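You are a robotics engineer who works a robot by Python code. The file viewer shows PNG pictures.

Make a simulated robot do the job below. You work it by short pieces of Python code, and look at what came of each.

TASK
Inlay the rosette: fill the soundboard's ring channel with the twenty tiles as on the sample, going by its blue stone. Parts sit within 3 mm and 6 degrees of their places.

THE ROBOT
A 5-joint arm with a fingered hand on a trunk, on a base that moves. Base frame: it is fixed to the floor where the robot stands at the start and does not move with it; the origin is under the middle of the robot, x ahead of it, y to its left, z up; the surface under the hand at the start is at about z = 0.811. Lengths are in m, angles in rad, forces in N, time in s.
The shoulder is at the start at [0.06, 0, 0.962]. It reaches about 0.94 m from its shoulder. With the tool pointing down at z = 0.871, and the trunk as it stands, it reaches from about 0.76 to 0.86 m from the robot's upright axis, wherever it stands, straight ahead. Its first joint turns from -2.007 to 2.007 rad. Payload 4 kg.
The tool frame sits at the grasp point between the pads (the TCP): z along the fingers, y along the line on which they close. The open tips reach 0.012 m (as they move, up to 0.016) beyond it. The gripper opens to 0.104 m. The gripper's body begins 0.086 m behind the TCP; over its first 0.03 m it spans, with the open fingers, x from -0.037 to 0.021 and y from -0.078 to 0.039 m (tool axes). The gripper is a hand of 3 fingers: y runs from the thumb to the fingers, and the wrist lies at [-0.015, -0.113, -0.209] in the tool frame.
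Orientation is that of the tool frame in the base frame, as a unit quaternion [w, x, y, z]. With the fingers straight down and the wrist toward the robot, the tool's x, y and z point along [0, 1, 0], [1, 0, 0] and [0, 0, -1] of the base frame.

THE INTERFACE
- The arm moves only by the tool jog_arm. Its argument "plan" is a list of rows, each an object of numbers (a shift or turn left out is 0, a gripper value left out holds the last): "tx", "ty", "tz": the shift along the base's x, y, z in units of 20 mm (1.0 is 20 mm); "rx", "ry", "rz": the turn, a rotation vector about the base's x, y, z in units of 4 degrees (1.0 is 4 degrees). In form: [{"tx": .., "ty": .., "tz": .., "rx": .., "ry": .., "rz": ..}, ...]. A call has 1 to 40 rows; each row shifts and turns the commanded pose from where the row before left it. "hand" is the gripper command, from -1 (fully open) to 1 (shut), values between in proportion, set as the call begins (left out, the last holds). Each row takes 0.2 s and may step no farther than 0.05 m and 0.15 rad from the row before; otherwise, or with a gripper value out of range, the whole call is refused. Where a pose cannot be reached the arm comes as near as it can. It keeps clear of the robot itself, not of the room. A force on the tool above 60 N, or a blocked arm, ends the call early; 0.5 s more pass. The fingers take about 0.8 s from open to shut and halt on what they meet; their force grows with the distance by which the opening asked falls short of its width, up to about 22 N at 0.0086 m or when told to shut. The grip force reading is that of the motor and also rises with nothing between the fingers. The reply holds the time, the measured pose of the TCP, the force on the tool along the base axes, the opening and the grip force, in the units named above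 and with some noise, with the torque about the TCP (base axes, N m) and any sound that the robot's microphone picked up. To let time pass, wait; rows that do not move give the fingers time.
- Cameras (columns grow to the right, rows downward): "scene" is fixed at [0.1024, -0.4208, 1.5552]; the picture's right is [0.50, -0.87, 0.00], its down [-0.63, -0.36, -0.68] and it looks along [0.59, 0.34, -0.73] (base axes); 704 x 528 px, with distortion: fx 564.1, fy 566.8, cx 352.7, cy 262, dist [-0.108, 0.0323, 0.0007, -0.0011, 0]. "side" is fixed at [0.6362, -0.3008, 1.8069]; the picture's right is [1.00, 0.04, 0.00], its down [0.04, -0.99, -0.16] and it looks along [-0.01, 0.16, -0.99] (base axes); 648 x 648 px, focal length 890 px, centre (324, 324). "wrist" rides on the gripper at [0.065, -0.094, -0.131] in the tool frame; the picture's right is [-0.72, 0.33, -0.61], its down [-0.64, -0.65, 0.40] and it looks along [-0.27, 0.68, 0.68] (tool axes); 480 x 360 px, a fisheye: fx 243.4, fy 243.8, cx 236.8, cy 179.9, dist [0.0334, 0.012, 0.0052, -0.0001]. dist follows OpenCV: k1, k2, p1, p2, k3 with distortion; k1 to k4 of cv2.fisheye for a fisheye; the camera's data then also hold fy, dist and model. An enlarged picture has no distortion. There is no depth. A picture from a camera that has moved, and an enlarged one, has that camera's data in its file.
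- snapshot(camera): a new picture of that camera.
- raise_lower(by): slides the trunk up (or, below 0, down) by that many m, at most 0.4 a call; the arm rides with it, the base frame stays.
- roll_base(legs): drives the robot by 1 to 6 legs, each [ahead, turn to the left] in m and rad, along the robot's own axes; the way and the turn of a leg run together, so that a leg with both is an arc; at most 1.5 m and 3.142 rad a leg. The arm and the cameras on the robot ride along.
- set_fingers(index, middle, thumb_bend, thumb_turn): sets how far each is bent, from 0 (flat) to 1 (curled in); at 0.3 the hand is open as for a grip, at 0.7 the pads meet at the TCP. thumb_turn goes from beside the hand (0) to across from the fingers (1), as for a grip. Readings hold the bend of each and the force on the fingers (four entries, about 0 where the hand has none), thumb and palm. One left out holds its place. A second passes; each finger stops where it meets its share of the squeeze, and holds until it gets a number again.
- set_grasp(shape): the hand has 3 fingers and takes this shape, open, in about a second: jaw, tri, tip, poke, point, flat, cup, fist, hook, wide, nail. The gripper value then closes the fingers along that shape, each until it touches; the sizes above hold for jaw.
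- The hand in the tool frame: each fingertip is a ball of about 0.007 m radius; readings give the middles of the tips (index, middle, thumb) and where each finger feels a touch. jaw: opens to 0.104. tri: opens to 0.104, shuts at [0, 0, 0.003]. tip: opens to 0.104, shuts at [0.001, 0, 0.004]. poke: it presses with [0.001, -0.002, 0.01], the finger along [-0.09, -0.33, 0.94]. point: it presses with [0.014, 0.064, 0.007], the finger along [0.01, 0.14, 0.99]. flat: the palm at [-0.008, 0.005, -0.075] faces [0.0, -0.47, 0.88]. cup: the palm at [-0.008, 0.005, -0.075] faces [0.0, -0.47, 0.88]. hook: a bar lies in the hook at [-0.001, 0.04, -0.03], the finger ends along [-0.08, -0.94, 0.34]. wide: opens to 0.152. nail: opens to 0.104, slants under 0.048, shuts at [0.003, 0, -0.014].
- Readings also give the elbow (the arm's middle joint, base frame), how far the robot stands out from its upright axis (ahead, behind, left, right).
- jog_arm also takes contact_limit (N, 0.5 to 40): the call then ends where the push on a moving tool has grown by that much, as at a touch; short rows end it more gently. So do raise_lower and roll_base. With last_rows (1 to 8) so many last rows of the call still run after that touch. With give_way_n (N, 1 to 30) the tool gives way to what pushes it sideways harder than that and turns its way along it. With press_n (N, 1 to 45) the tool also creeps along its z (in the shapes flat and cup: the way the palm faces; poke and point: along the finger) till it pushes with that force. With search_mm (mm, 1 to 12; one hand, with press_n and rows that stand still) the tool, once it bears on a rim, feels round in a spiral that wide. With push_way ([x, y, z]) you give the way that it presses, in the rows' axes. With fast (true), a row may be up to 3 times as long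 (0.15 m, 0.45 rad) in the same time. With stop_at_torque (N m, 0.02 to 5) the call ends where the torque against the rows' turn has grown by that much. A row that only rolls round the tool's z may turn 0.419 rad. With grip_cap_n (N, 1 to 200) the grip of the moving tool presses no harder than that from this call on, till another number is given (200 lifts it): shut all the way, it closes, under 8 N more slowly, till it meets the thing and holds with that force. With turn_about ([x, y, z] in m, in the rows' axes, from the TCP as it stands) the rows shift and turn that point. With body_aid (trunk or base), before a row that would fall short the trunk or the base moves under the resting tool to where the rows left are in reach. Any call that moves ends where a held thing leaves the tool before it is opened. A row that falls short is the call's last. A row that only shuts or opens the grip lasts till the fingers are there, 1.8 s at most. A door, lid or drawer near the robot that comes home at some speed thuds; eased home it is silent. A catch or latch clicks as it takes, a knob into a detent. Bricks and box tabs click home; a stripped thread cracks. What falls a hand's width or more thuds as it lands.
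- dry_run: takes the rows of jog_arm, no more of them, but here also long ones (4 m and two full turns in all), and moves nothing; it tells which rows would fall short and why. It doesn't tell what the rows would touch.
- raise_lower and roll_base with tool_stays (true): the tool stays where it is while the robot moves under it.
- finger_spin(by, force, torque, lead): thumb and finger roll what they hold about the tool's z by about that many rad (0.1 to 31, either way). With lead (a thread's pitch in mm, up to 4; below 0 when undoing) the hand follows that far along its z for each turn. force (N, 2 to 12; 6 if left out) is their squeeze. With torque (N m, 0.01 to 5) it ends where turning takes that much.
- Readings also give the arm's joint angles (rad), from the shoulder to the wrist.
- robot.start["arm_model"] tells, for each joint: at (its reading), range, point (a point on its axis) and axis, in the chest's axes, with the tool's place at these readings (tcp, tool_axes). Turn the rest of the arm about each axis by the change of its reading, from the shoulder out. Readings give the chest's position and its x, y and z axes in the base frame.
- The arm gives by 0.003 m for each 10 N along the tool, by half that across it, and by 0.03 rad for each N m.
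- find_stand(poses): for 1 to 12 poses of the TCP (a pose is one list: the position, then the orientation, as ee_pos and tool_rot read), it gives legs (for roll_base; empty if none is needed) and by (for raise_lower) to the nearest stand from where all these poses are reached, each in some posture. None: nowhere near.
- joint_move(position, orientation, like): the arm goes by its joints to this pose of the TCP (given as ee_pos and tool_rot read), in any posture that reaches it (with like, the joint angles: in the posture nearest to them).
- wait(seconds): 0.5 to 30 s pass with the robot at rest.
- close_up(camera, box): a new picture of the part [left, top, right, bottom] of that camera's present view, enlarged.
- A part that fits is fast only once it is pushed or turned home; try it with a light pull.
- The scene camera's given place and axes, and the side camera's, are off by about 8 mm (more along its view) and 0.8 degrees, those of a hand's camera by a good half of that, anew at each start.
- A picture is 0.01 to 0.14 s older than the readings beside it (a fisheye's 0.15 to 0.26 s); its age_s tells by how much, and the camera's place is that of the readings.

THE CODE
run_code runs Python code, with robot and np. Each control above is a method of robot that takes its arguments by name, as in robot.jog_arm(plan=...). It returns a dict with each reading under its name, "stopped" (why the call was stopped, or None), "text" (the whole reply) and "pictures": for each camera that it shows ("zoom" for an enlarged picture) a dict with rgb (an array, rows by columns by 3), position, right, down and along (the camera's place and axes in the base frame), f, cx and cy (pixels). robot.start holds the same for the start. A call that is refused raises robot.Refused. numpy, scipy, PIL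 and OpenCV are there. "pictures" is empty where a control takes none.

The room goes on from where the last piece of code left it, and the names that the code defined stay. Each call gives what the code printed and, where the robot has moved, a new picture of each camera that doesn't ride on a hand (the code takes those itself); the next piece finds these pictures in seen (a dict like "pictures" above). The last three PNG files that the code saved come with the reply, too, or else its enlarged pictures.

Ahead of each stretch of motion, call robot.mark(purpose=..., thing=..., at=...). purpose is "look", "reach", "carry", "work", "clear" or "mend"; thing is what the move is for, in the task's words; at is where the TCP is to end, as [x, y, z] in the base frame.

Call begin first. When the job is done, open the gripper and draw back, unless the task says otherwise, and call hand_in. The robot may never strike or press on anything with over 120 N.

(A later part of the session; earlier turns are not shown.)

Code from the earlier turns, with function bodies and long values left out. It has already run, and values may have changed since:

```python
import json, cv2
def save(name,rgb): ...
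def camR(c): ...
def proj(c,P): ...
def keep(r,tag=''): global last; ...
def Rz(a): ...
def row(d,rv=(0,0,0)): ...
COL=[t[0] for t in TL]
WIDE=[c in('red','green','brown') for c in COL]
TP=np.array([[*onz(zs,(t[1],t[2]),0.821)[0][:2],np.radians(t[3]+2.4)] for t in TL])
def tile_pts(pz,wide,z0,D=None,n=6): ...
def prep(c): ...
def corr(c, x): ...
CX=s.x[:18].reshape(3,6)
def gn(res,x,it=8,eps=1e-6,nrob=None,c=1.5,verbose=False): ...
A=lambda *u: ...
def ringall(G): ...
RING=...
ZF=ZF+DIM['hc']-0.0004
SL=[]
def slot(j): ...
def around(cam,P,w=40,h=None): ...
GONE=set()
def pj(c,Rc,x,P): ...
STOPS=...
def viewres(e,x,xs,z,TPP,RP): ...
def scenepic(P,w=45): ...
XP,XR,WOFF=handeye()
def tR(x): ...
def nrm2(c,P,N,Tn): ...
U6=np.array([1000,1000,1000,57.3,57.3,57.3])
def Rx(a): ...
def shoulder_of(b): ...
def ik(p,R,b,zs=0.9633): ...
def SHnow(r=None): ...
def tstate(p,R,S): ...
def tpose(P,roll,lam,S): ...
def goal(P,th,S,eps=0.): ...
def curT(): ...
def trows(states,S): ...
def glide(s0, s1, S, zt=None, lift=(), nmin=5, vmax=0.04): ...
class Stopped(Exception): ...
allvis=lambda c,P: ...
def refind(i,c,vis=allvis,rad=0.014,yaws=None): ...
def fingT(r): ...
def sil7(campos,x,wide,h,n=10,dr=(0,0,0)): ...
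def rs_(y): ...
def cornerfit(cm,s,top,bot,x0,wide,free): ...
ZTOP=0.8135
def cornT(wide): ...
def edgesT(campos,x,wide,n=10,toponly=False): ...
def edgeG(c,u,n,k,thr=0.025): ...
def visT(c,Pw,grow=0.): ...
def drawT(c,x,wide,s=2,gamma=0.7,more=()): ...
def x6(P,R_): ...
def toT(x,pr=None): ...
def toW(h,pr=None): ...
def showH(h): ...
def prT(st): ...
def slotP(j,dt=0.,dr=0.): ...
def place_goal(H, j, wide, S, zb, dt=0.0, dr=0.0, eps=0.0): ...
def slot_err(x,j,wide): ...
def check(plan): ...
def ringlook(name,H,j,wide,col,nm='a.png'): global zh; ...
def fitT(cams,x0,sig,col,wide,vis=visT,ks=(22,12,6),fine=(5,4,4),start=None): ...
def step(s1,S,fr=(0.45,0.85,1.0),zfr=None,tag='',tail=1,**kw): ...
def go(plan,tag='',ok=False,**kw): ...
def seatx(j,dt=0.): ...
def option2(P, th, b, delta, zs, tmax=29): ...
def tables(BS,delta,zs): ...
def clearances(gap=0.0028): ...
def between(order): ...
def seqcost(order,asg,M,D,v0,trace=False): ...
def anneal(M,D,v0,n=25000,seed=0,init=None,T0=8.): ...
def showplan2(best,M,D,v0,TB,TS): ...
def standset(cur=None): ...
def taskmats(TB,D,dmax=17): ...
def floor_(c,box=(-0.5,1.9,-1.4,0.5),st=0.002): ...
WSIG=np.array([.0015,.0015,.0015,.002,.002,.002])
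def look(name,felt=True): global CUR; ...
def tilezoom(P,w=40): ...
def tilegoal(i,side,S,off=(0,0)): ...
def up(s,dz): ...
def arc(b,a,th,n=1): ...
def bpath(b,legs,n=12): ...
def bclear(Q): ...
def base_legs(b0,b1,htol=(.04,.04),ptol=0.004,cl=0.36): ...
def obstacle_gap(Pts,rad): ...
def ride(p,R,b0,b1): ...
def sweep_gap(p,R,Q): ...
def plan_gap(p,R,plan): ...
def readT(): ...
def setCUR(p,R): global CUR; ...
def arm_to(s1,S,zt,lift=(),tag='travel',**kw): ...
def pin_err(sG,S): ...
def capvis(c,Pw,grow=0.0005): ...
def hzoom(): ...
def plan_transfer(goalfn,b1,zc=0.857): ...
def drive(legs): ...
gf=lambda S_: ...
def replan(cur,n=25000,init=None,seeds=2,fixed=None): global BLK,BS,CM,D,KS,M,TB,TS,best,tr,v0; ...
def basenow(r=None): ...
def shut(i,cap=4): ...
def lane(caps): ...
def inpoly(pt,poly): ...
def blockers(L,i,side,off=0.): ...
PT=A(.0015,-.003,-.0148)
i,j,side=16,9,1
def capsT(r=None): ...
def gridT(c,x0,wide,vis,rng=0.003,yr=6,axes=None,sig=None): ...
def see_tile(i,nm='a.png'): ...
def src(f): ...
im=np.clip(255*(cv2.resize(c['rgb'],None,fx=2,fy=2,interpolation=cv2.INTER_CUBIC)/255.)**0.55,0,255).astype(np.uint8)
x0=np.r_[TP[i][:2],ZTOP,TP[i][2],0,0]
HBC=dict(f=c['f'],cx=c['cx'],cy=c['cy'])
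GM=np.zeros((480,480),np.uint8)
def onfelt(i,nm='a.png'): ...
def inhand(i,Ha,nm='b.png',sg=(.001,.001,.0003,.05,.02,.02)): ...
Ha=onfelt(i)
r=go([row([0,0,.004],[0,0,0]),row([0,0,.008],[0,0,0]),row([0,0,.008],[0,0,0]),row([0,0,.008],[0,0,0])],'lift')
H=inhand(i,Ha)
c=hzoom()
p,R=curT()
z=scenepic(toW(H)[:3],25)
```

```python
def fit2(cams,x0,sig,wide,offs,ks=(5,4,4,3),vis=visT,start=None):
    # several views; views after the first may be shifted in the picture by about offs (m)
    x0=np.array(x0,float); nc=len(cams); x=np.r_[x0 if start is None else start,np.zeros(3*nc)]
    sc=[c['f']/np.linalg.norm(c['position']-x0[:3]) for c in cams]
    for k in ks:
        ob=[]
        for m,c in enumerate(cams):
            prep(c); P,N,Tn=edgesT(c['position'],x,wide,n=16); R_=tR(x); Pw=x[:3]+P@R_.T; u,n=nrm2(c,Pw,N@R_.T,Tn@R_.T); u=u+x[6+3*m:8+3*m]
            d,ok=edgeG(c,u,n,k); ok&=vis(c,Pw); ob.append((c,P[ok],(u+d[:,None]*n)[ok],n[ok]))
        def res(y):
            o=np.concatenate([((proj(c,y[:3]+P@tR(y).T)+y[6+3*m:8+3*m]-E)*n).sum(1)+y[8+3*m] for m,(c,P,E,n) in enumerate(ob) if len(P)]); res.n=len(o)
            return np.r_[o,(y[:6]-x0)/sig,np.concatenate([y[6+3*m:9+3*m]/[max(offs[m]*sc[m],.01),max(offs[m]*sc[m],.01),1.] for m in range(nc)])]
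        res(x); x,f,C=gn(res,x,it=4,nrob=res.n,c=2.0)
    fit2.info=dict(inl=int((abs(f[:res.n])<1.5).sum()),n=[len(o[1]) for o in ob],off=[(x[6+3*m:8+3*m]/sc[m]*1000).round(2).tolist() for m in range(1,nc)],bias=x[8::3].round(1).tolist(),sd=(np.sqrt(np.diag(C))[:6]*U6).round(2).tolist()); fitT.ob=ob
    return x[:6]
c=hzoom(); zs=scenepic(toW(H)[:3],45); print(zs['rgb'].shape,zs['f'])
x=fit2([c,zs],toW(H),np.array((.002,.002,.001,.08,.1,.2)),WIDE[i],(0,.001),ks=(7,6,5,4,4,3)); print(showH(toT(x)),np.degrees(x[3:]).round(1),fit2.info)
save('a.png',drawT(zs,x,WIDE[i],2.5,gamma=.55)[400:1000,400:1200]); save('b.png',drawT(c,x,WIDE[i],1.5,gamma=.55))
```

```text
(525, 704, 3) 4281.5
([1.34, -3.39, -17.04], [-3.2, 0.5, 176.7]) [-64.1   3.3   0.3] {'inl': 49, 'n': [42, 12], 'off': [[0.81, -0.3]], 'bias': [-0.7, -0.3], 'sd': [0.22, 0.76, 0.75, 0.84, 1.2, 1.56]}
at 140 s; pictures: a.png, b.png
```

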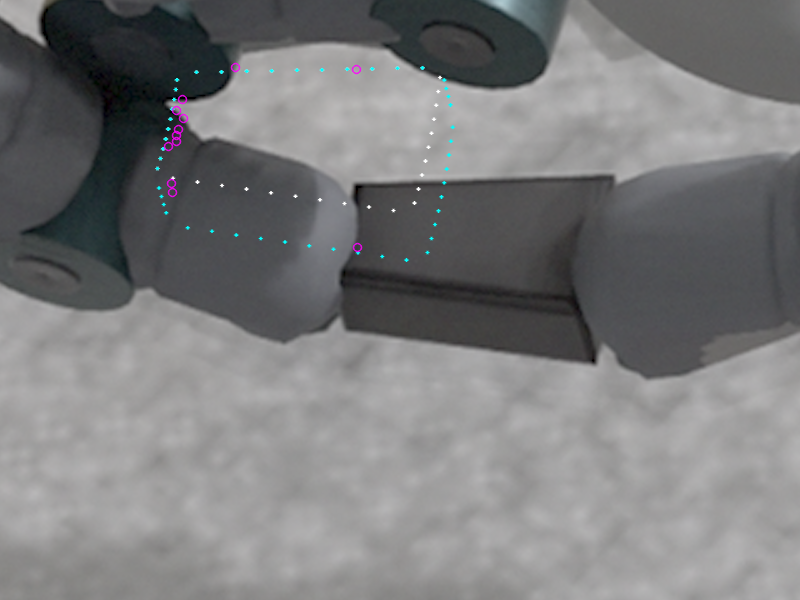

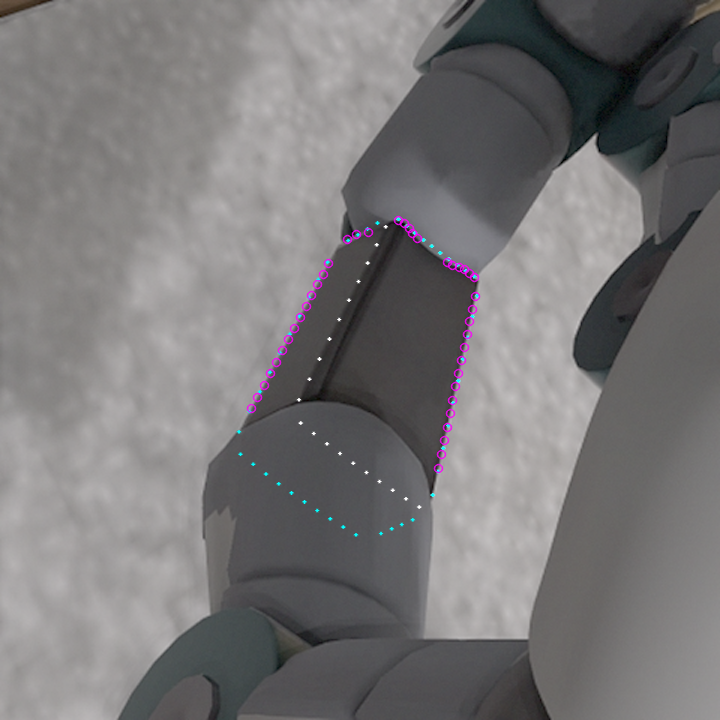

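```python
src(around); print(np.round(CX,4))
def scz(P,w=45):
    z=around('scene',P,w); return corr(z,CX[0])
for k in (0,1):
    zs=corr(around('scene',toW(H)[:3],45),CX[k]); print(k,proj(zs,toW(H)[:3]))
```

```text
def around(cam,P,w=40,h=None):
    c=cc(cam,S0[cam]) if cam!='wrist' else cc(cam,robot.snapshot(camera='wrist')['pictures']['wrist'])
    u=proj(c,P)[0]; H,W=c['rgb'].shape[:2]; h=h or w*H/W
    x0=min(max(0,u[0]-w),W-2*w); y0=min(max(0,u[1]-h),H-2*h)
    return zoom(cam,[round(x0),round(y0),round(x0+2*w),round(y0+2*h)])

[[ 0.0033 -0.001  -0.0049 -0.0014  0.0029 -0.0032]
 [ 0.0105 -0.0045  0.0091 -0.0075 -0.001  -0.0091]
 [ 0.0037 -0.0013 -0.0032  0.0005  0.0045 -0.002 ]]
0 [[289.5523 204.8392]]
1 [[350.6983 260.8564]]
at 140 s; pictures: 588_zoom.png, 589_zoom.png
```

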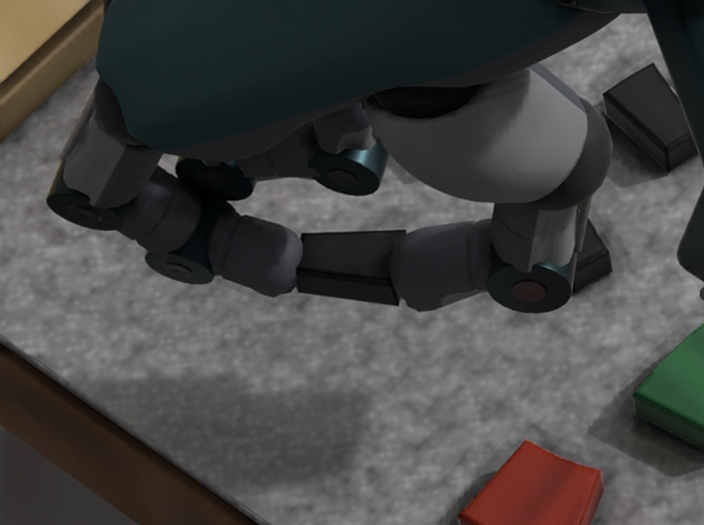

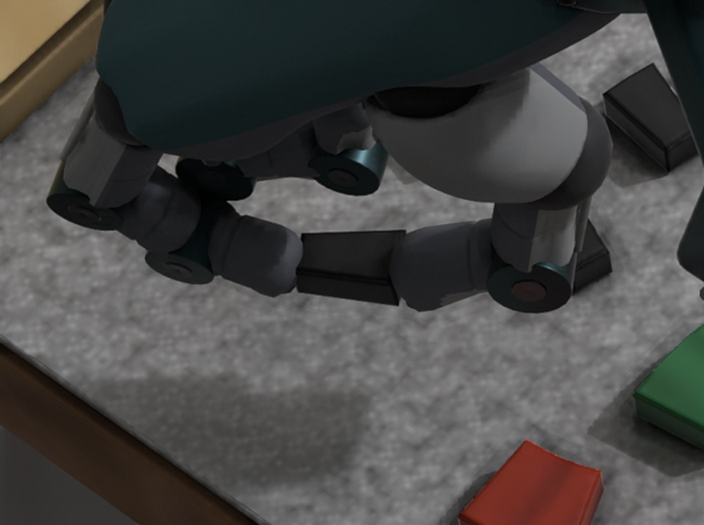

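```python
def scz(P,w=45): return corr(around('scene',P,w),CX[1])
zs=scz(toW(H)[:3])
def vis2(c,Pw): return visT(c,Pw,-0.001)
x=fit2([c,zs],toW(H),np.array((.002,.002,.001,.08,.1,.2)),WIDE[i],(0,.0007),ks=(8,7,6,5,4,4,3),vis=vis2); print(showH(toT(x)),np.degrees(x[3:]).round(1),fit2.info)
save('a.png',drawT(zs,x,WIDE[i],3,gamma=.55)[560:1060,750:1400]); save('b.png',drawT(c,x,WIDE[i],1.5,gamma=.55))
```

```text
([1.07, -3.33, -16.65], [-2.4, 2.9, 175.6]) [-63.    2.9   1.8] {'inl': 82, 'n': [41, 44], 'off': [[-0.07, -1.31]], 'bias': [-0.6, -0.7], 'sd': [0.21, 0.68, 0.69, 0.77, 1.2, 1.32]}
at 140 s; pictures: a.png, b.png
```

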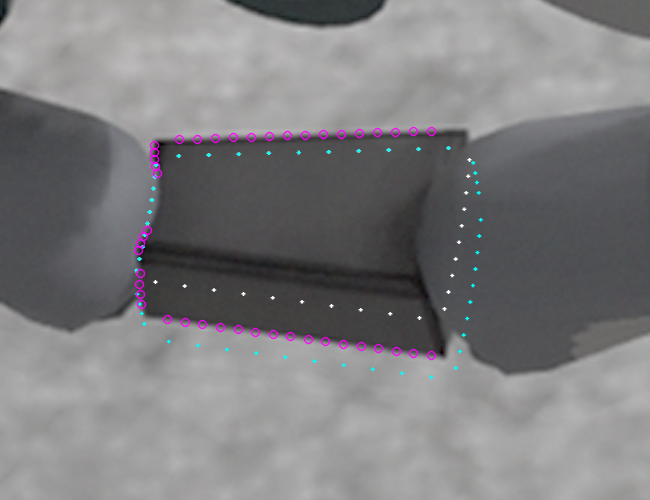

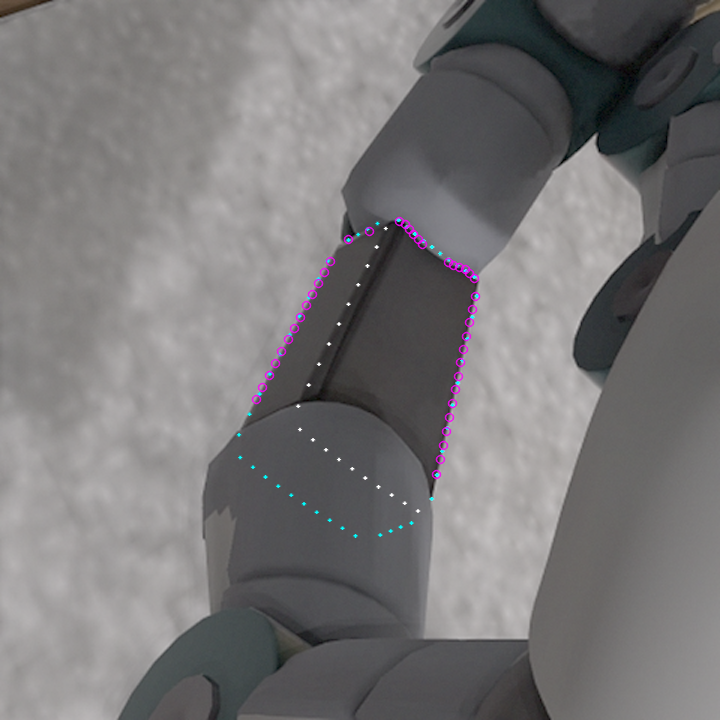

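```python
GONE.add(16); F0=np.array([[0.0027, 0.0161, -0.0145], [-0.0088, -0.003, -0.0518], [0.0008, -0.0168, -0.0157]])
def predH(Ha,F0,F1):
    d=(F1[0]+F1[2]-F0[0]-F0[2])/2; a=((F1[0]-F1[2])[2]-(F0[0]-F0[2])[2])/0.032
    return Ha[0]+d*[1,1,.7],Rx(0.7*a)@Ha[1]
look('lift16b'); Hp=predH(Ha,F0,np.array(last['fingertips'])); print(showH(Hp))
H=inhand(i,Hp,sg=(.00025,.00025,.001,.05,.02,.015))
S=SHnow(); sP,tau=place_goal(H,j,WIDE[i],S,0.008,dt=-0.0003); print(sP,np.degrees(tau),SL[9],SL[10],SL[8])
plan,pe=glide(tstate(*curT(),S),sP,S,zt=0.857,lift=(0.008,)); print(len(plan),plan_gap(*curT(),plan))
```

```text
lift16b fit (233, 0.35) dx [-0.5 -0.3 -0.5 -0.1 -3.   2.1] reading-located [ 3.4 -1.4  1.3]
([0.97, -2.91, -16.24], [1.8, -4.3, 178.6])
   held ([1.01, -2.82, -16.67], [-0.4, -2.9, 177.6]) 40 [49] bias -0.84
(array([ 0.7298, -0.2306,  0.8329]), np.float64(0.2724620470627489), 0.6634682664466263) -9.424078831976306 ('black', 170.625) ('green', 193.75) ('green', 155.0)
14 0.06134528931244348
at 140 s; pictures: b.png
```

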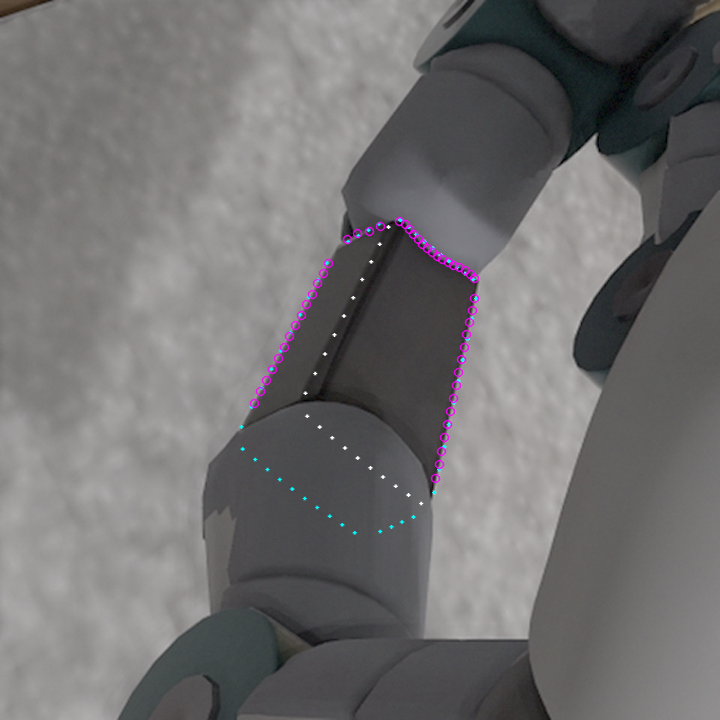

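```python
sP,tau=place_goal(H,j,WIDE[i],S,0.008,dt=0.0012)
robot.mark(purpose='carry',thing='black tile',at=tpose(*sP,S)[0].round(3).tolist())
r=arm_to(sP,S,0.857,lift=(0.008,),tag='carry'); fingT(r)
e=ringlook('hover9',H,j,WIDE[i],COL[i])
```

```text
carry t 142.9 rows 15 F [0.5, -0.2, 0.5] ff [4.3, 0.0, 4.4] w 0.0164  
   mot 5.0 I [3.1, 15.0, -12.3] T [2.5, -17.0, -15.0] touch [[3.0, 9.9, -13.5], None, [3.3, -10.6, -14.9]]
   hover9 fit (124, 0.26) dx [ 0.2 -1.3  0.5  1.2 -3.1  0.3] reading-located [ 1.5 -1.8 -1.2]
    {'rad': -1.25, 'tan': 1.81, 'yaw': -0.1, 'roll': 11.0, 'pitch': -2.9, 'z': [13.5, 12.1, 10.3, 11.0]}
at 143 s; pictures: scene, side, a.png
```

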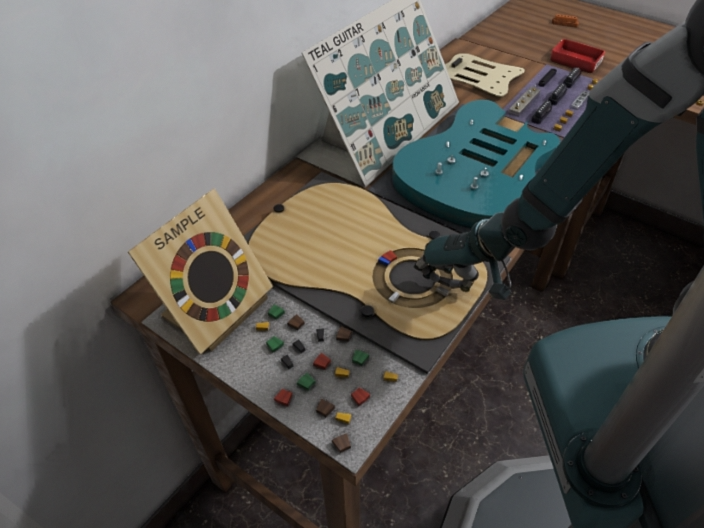

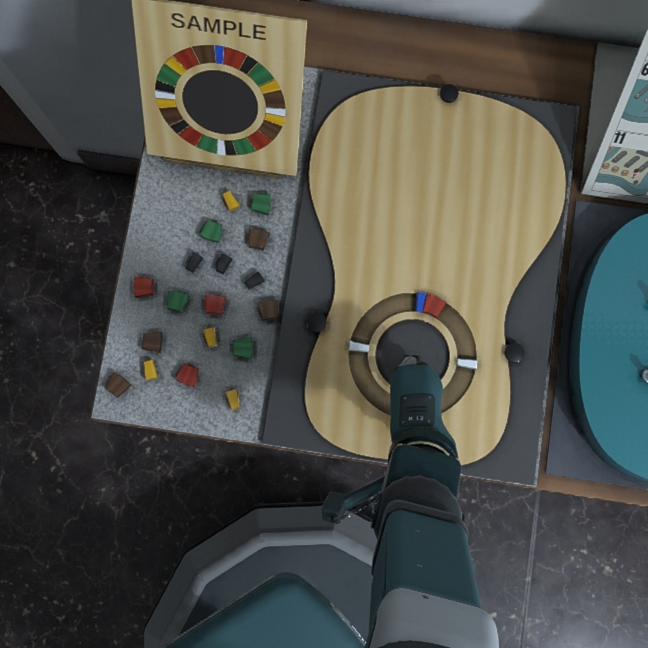

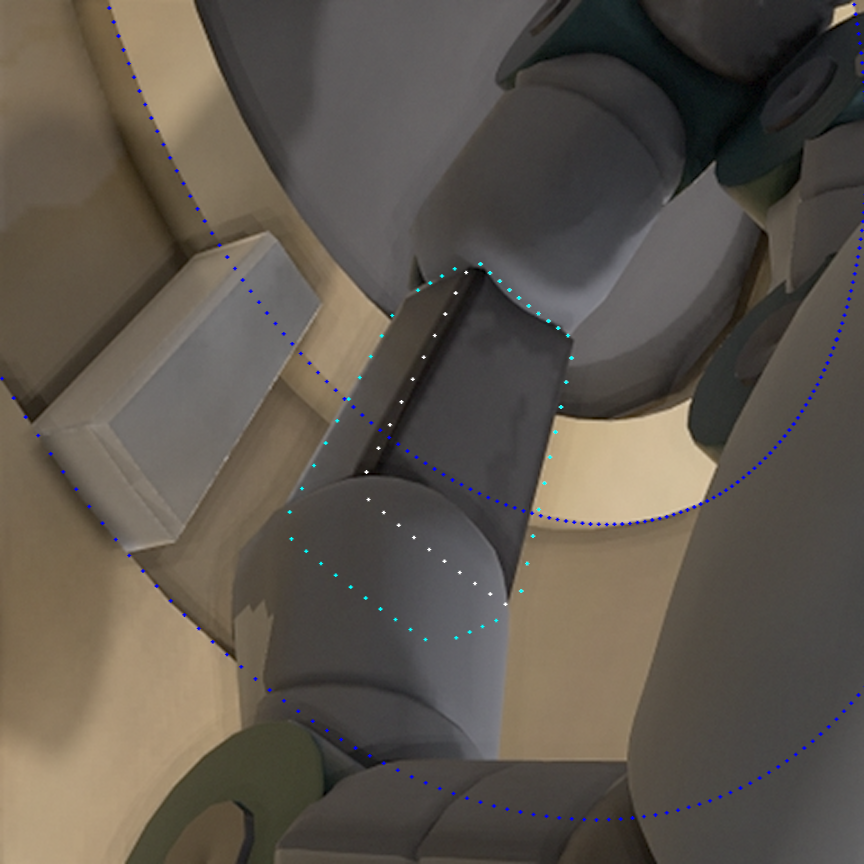

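```python
def predH(Ha,F0,F1):
    d=(F1[0]+F1[2]-F0[0]-F0[2])/2; e=((F1[0]-F1[2])-(F0[0]-F0[2]))/0.032
    return Ha[0]+d*[1,1,.7],Rz(-0.8*e[0])@Rx(0.7*e[2])@Ha[1]
Hp=predH(Ha,F0,np.array(last['fingertips'])); print(showH(Hp))
H=inhand(i,Hp,sg=(.00025,.00025,.001,.05,.02,.015)); print(slot_err(toW(H),j,WIDE[i]))
zs=scz(toW(H)[:3]); fitT.ob=[]; save('c.png',drawT(zs,toW(H),WIDE[i],3,gamma=.55)[460:1160,650:1500])
```

```text
([1.82, -3.01, -15.99], [-1.9, 3.0, -179.4])
   held ([1.33, -3.2, -16.76], [-1.4, -1.4, 178.6]) 39 [48] bias -1.15
{'rad': np.float64(-1.02), 'tan': np.float64(1.55), 'yaw': np.float64(-0.7), 'roll': np.float64(11.7), 'pitch': np.float64(-1.7), 'z': [13.4, 12.4, 10.5, 10.8]}
at 143 s; pictures: b.png, c.png
```

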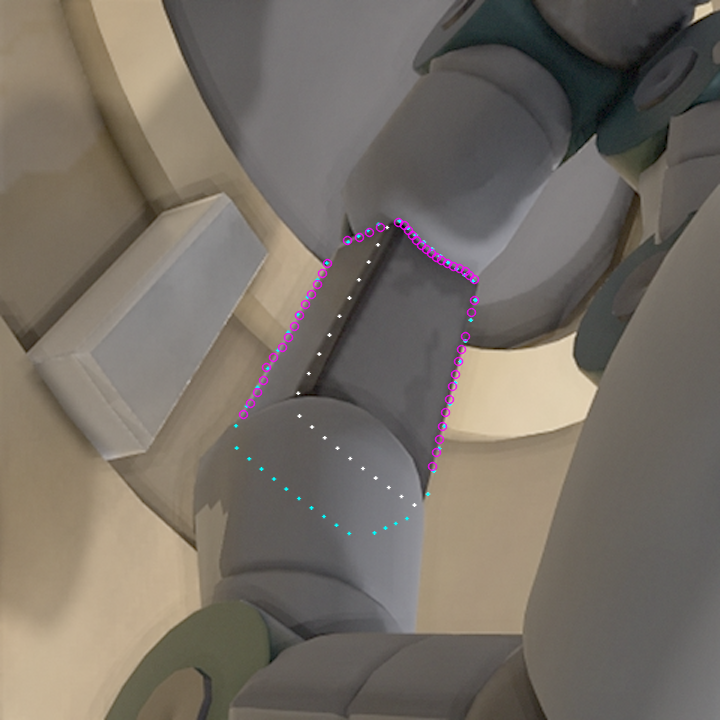

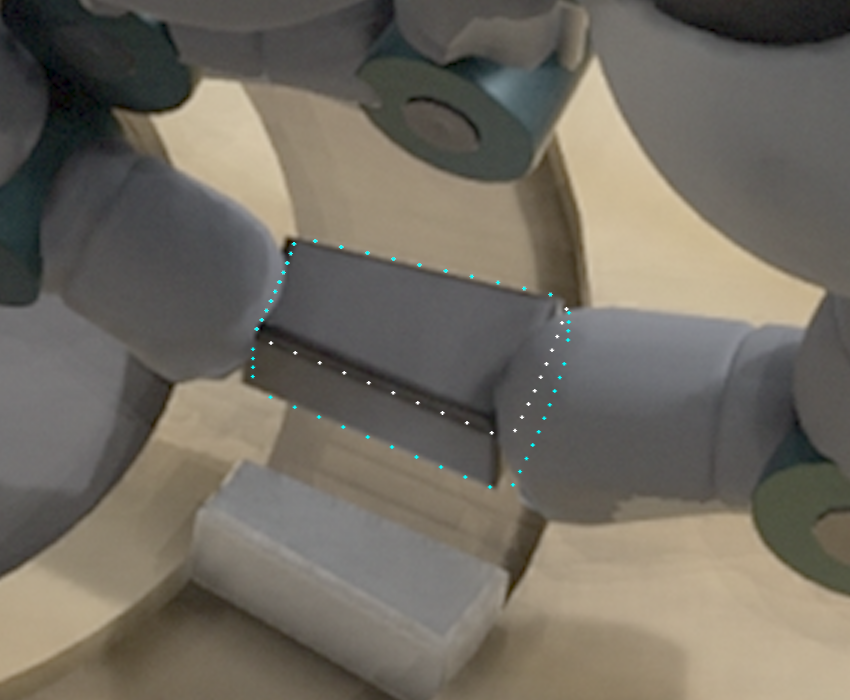

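```python
H=(H[0]+A(-.0002,.00035,.0004),H[1])
sP,tau=place_goal(H,j,WIDE[i],S,0.0012,dt=0.0012)
r=step(sP,S,fr=(0.6,1,1),zfr=(0.4,0.8,1),tag='lower'); fingT(r)
e=ringlook('low9',H,j,WIDE[i],COL[i])
zs=scz(toW(H)[:3]); fitT.ob=[]; save('c.png',drawT(zs,toW(H),WIDE[i],3,gamma=.55)[460:1160,650:1500])
```

```text
step [-0.54 -1.47 -9.07] [0.6  0.56]
lower t 143.2 rows 4 F [0.2, -0.1, -0.5] ff [4.3, 0.0, 4.3] w 0.0164 ['out of reach, approached as far as the arm can: row 1 (row 1: joint 3 at its end (1 is at the shoulder); short by 0.005 m and 0.017 rad)'] 
   mot 5.5 I [3.1, 15.0, -12.3] T [2.5, -17.0, -15.0] touch [[2.7, 9.5, -13.7], None, [3.0, -10.9, -15.2]]
   low9 fit (123, 0.27) dx [-0.3 -1.7 -0.2  1.2 -3.   0.4] reading-located [ 1.5 -1.8 -1. ]
    {'rad': -1.34, 'tan': 2.09, 'yaw': -1.2, 'roll': 11.8, 'pitch': -1.7, 'z': [13.0, 11.9, 10.1, 10.3]}
at 143 s; pictures: scene, side, a.png, c.png
```

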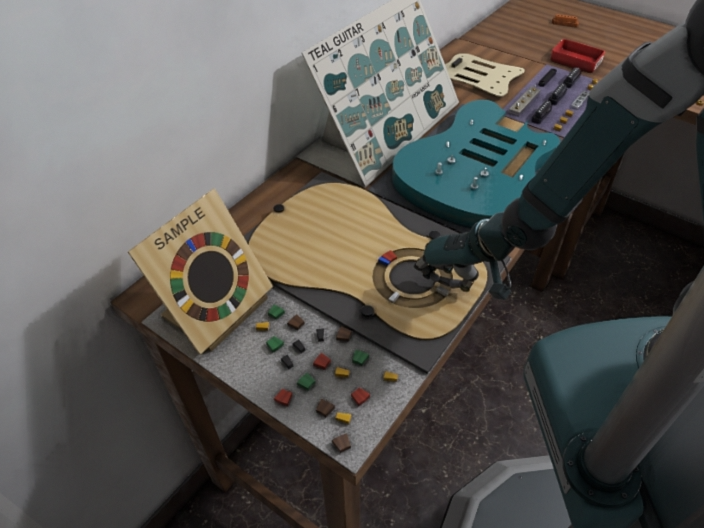

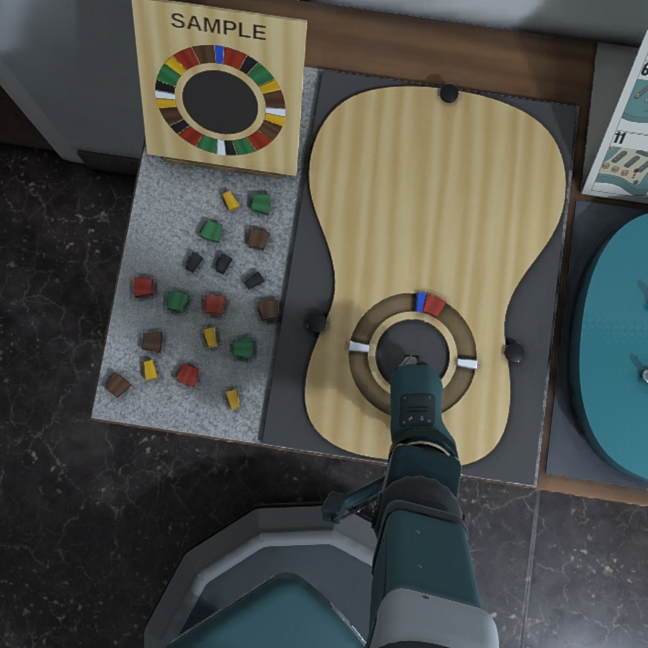

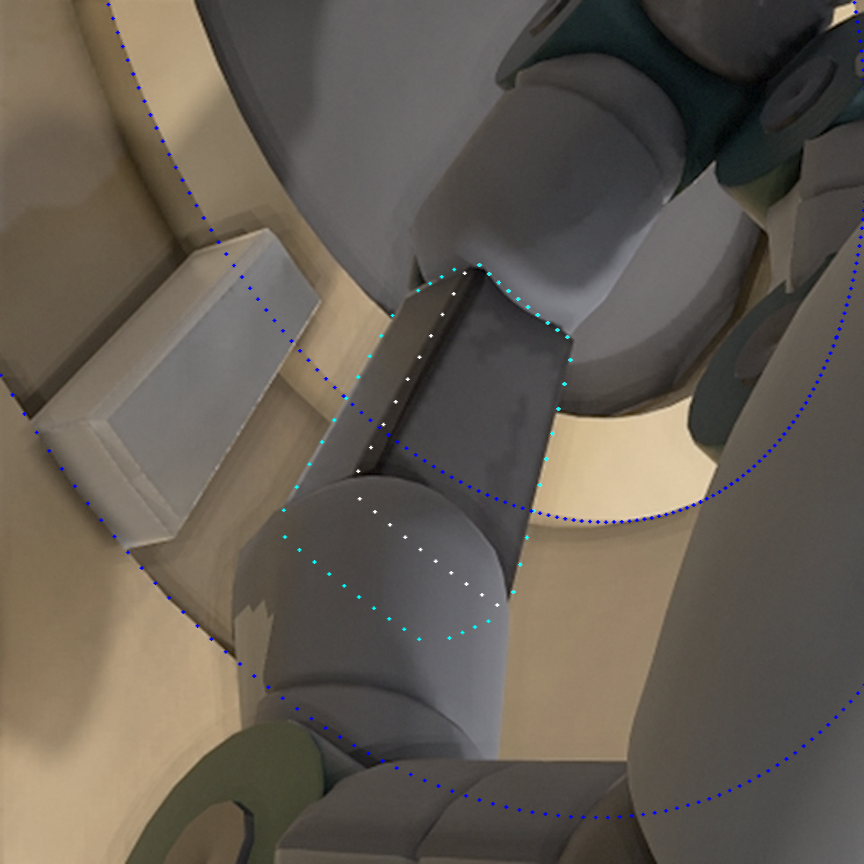

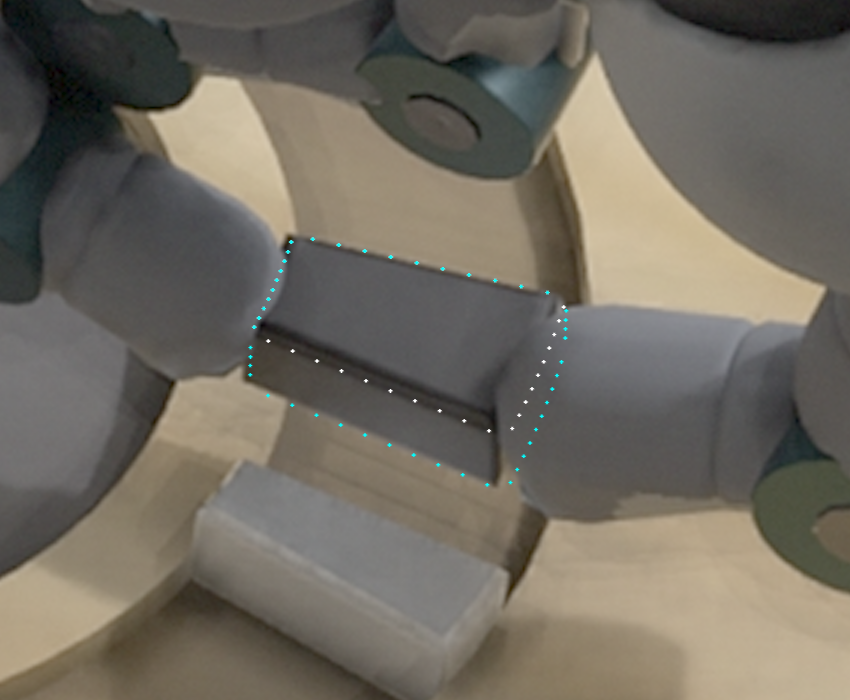

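```python
print(last['joint angles'],last['chest position'],[ (a['range']) for a in robot.start['arm_model']['joints']] if 'joints' in robot.start['arm_model'] else robot.start['arm_model'])
p,R=curT(); b=basenow()
for zs_ in (0.94,0.98,1.036,1.08,1.12,1.16,1.2): print(zs_,ik(p,R,b,zs_).round(3),ik(*tpose(*sP,S),b,zs_).round(3))
print(shoulder_of(b),SHnow())
```

```text
[-0.759, 0.26, 0.0, 2.56, 0.0, -0.339, -0.316] [0.6141, -0.6391, 1.0361] {'at': [-0.00698, -0.04957, 0.0, 1.78547, 0.0, 0.76009, 0.00576], 'range': [[-1.95477, 1.95477], [-0.31416, 2.70526], [0.0, 0.0], [0.03491, 2.56563], [0.0, 0.0], [-2.00713, 2.00713], [-3.00197, 3.00197]], 'point': [[0.06, -0.0001, -0.0999], [0.06, -0.0001, 0.0001], [0.0549, -0.0001, 0.1018], [0.0805, 0.0, 0.3409], [0.1986, 0.0009, 0.3591], [0.4364, 0.0025, 0.3195], [0.4785, 0.0028, 0.2636]], 'axis': [[0.0, 0.0001, -1.0], [-0.007, 1.0, 0.0001], [0.0, 0.0, 0.0], [-0.007, 1.0, 0.0001], [0.0, 0.0, 0.0], [-0.007, 1.0, 0.0001], [0.6018, 0.0043, -0.7987]], 'slides': [False, False, False, False, False, False, False], 'tcp': [0.5498, 0.0186, 0.1103], 'tool_axes': [[-0.0024, 1.0, 0.0035], [1.0, 0.0024, 0.0], [0.0, 0.0035, -1.0]]}
0.94 [-0.763 -0.057  2.512  0.028 -0.311  0.286  0.002] [-0.764 -0.038  2.532 -0.021 -0.32   0.28   0.004]
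0.98 [-0.763  0.063  2.543 -0.123 -0.311  0.276  0.002] [-0.764  0.088  2.56  -0.175 -0.32   0.271  0.004]
1.036 [-0.763  0.259  2.558 -0.333 -0.311  0.272  0.002] [-0.764  0.291  2.568 -0.386 -0.32   0.268  0.004]
1.08 [-0.763  0.427  2.544 -0.487 -0.311  0.276  0.002] [-0.764  0.463  2.549 -0.538 -0.32   0.275  0.004]
1.12 [-0.763  0.582  2.513 -0.612 -0.311  0.286  0.002] [-0.764  0.62   2.513 -0.66  -0.32   0.286  0.004]
1.16 [-0.763  0.735  2.466 -0.718 -0.311  0.301  0.002] [-0.764  0.773  2.462 -0.762 -0.32   0.302  0.004]
1.2 [-0.763  0.883  2.404 -0.803 -0.311  0.32   0.002] [-0.764  0.919  2.396 -0.843 -0.32   0.323  0.004]
[ 0.6633 -0.6048  0.9633] [ 0.6633 -0.6048  1.0361]
at 143 s; pictures: none, as the robot has not moved
```

```python
r=keep(robot.raise_lower(by=-0.0085),'trunk'); print(r['stopped'],r['clock'],r['finger forces'],r['wrist_force']); fingT(r); S=SHnow()
e=ringlook('low9',H,j,WIDE[i],COL[i])
zs=scz(toW(H)[:3]); fitT.ob=[]; save('c.png',drawT(zs,toW(H),WIDE[i],3,gamma=.55)[460:1160,650:1500])
```

```text
None 143.9 [4.2, 0.0, 0.1, 0.1, 4.3, 0.1] [-0.3, -0.1, 0.1]
   mot 5.3 I [3.1, 15.0, -12.3] T [2.5, -17.0, -15.0] touch [[3.0, 10.0, -13.7], None, [2.6, -10.5, -14.8]]
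   low9 fit (100, 0.27) dx [ 0.6 -0.8  0.5  1.  -2.4 -1.8] reading-located [ 1.2 -1.9 -2.7]
    {'rad': -1.57, 'tan': 2.19, 'yaw': -1.3, 'roll': 11.8, 'pitch': -1.8, 'z': [5.8, 4.8, 2.9, 3.2]}
at 144 s; pictures: scene, side, a.png, c.png
```

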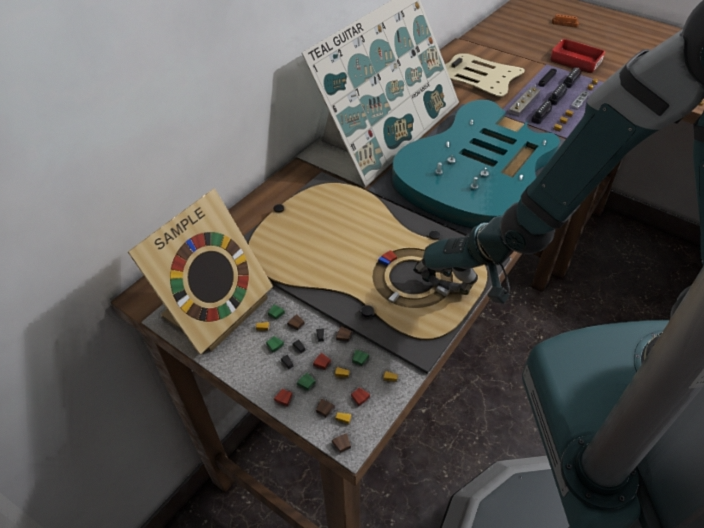

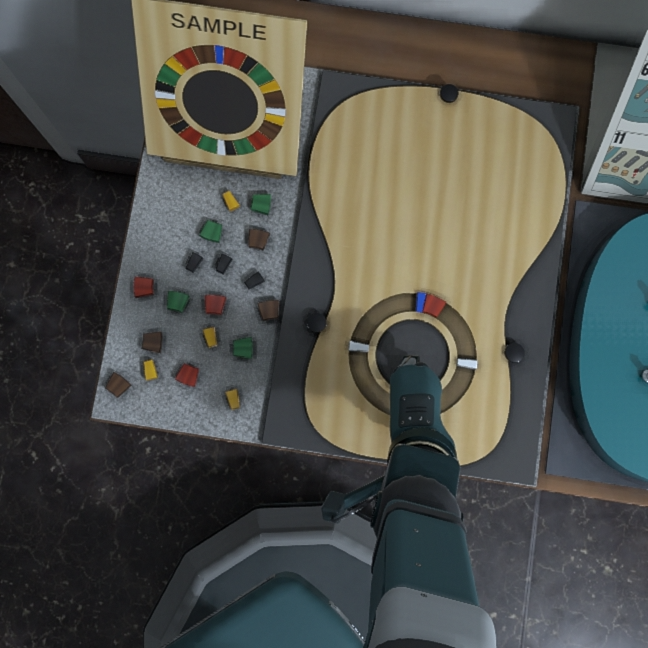

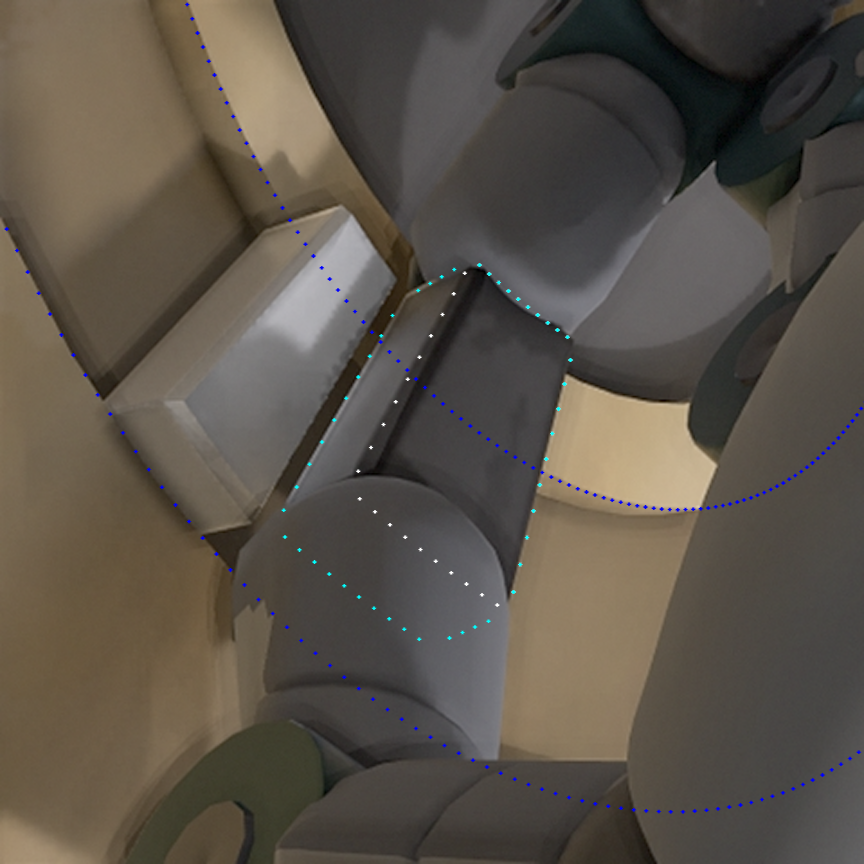

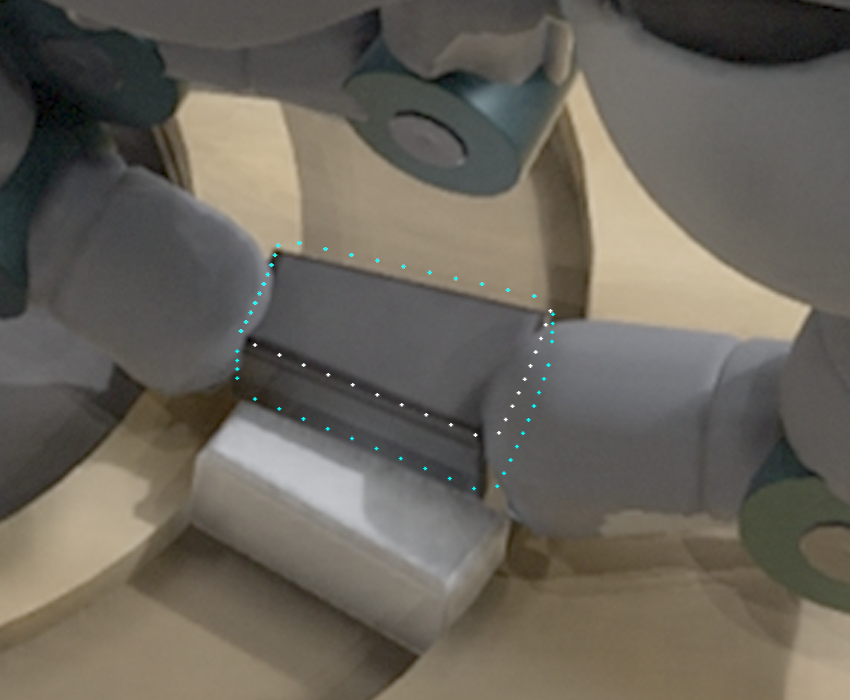

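```python
def showloc(st,nm='a.png'):
    RP=ringall(RING); ims=[]
    for e in st['obs']:
        im=np.ascontiguousarray(cv2.resize(e['c']['rgb'],(480,480)) if e['c']['rgb'].shape[:2]!=(480,480) else e['c']['rgb'].copy()); sx=480/e['c']['rgb'].shape[1]; sy=480/e['c']['rgb'].shape[0]
        if e['ring']:
            E,n,ok=e['ring']; u=pj(e['c'],e['R'],CX[2]+st['dx'],RP[ok]); d=((u-E[ok])*n[ok]).sum(1)
            for a,nn,dd in zip(E[ok],n[ok],d):
                a=a*[sx,sy]; cv2.circle(im,(int(a[0]),int(a[1])),2,(0,0,255),-1); cv2.line(im,(int(a[0]),int(a[1])),(int(a[0]+nn[0]*dd*25),int(a[1]+nn[1]*dd*25)),(255,0,0),1)
        ims.append(im)
    save(nm,np.vstack([np.hstack(ims[:2]),np.hstack(ims[2:])]))
def loccov(st):
    TPP=[tile_pts(TP[i],WIDE[i],ZF)[0] for i in range(20)]; RP=ringall(RING)
    def res(x):
        o=np.concatenate([viewres(e,CX[2]+x,CX[0],ZF,TPP,RP) for e in st['obs']]); res.n=len(o); return np.r_[o,x/WSIG]
    res(st['dx']); x,f,C=gn(res,st['dx'],it=2,nrob=res.n)
    def tcp(x):
        c=corr(st['views'][0],CX[2]+x); R=camR(c)@XR.T; return c['position']-R@XP+R@PT
    J=np.array([(tcp(x+1e-6*np.eye(6)[k])-tcp(x))/1e-6 for k in range(6)]).T
    return np.sqrt(np.diag(J@C@J.T))*1000
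for st in STOPS[-3:]: print(st['name'],loccov(st).round(2))
showloc(STOPS[-1],'a.png'); showloc(STOPS[-2],'b.png')
```

```text
hover9 [0.07 0.17 0.19]
low9 [0.07 0.17 0.19]
low9 [0.08 0.2  0.2 ]
at 144 s; pictures: a.png, b.png
```

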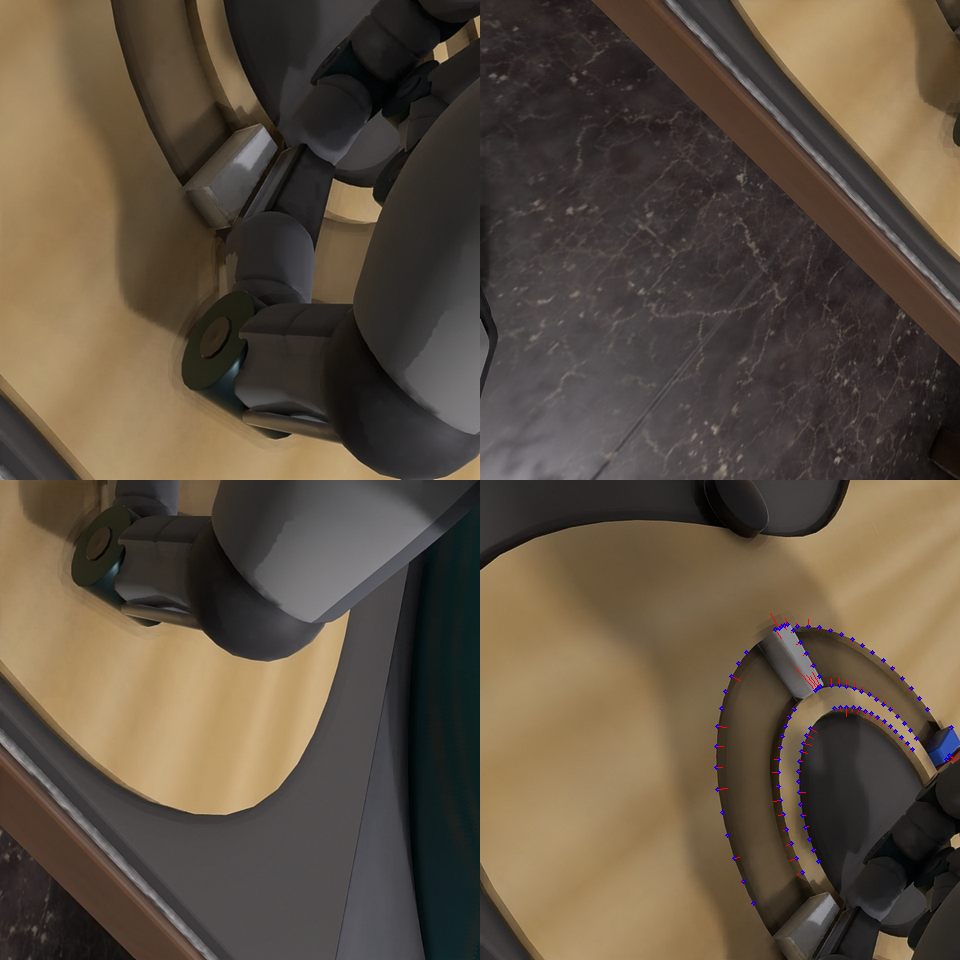

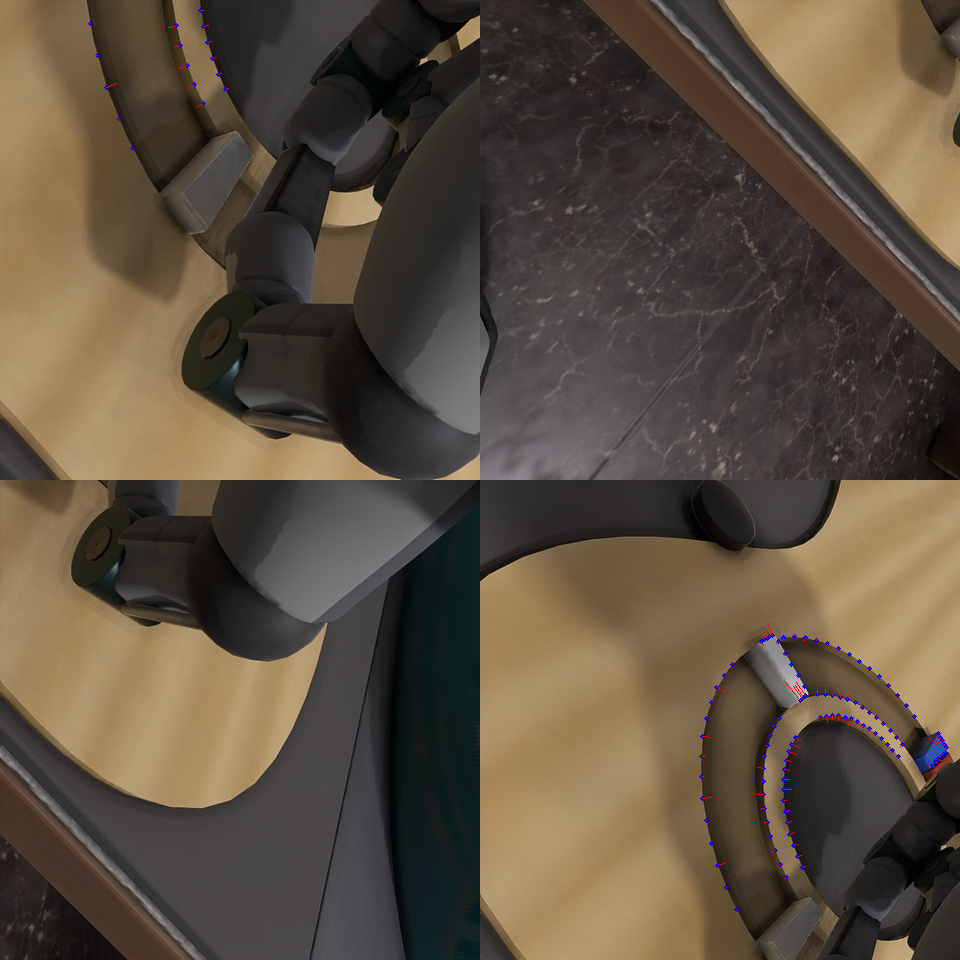

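```python
print([v.get('age_s') for v in STOPS[-1]['views']], robot.snapshot(camera='wrist')['clock'] if 'clock' in robot.snapshot(camera='wrist') else None)
r=keep(robot.wait(seconds=0.5),'wait'); print(r['clock'],r['ee_pos'])
e=ringlook('low9b',H,j,WIDE[i],COL[i]); print([v.get('age_s') for v in STOPS[-1]['views']])
zs=scz(toW(H)[:3]); fitT.ob=[]; save('c.png',drawT(zs,toW(H),WIDE[i],3,gamma=.55)[460:1160,650:1500])
```

```text
[0.202, 0.202, 0.202, 0.202] None
144.4 [0.7373, -0.2277, 0.8113]
   low9b fit (99, 0.3) dx [ 0.5 -1.   0.2  0.4 -2.1 -1.5] reading-located [ 1.2 -1.8 -1.9]
    {'rad': -1.61, 'tan': 2.2, 'yaw': -1.3, 'roll': 11.8, 'pitch': -1.8, 'z': [5.2, 4.2, 2.3, 2.5]}
[0.179, 0.179, 0.179, 0.179]
at 144 s; pictures: scene, side, a.png, c.png
```

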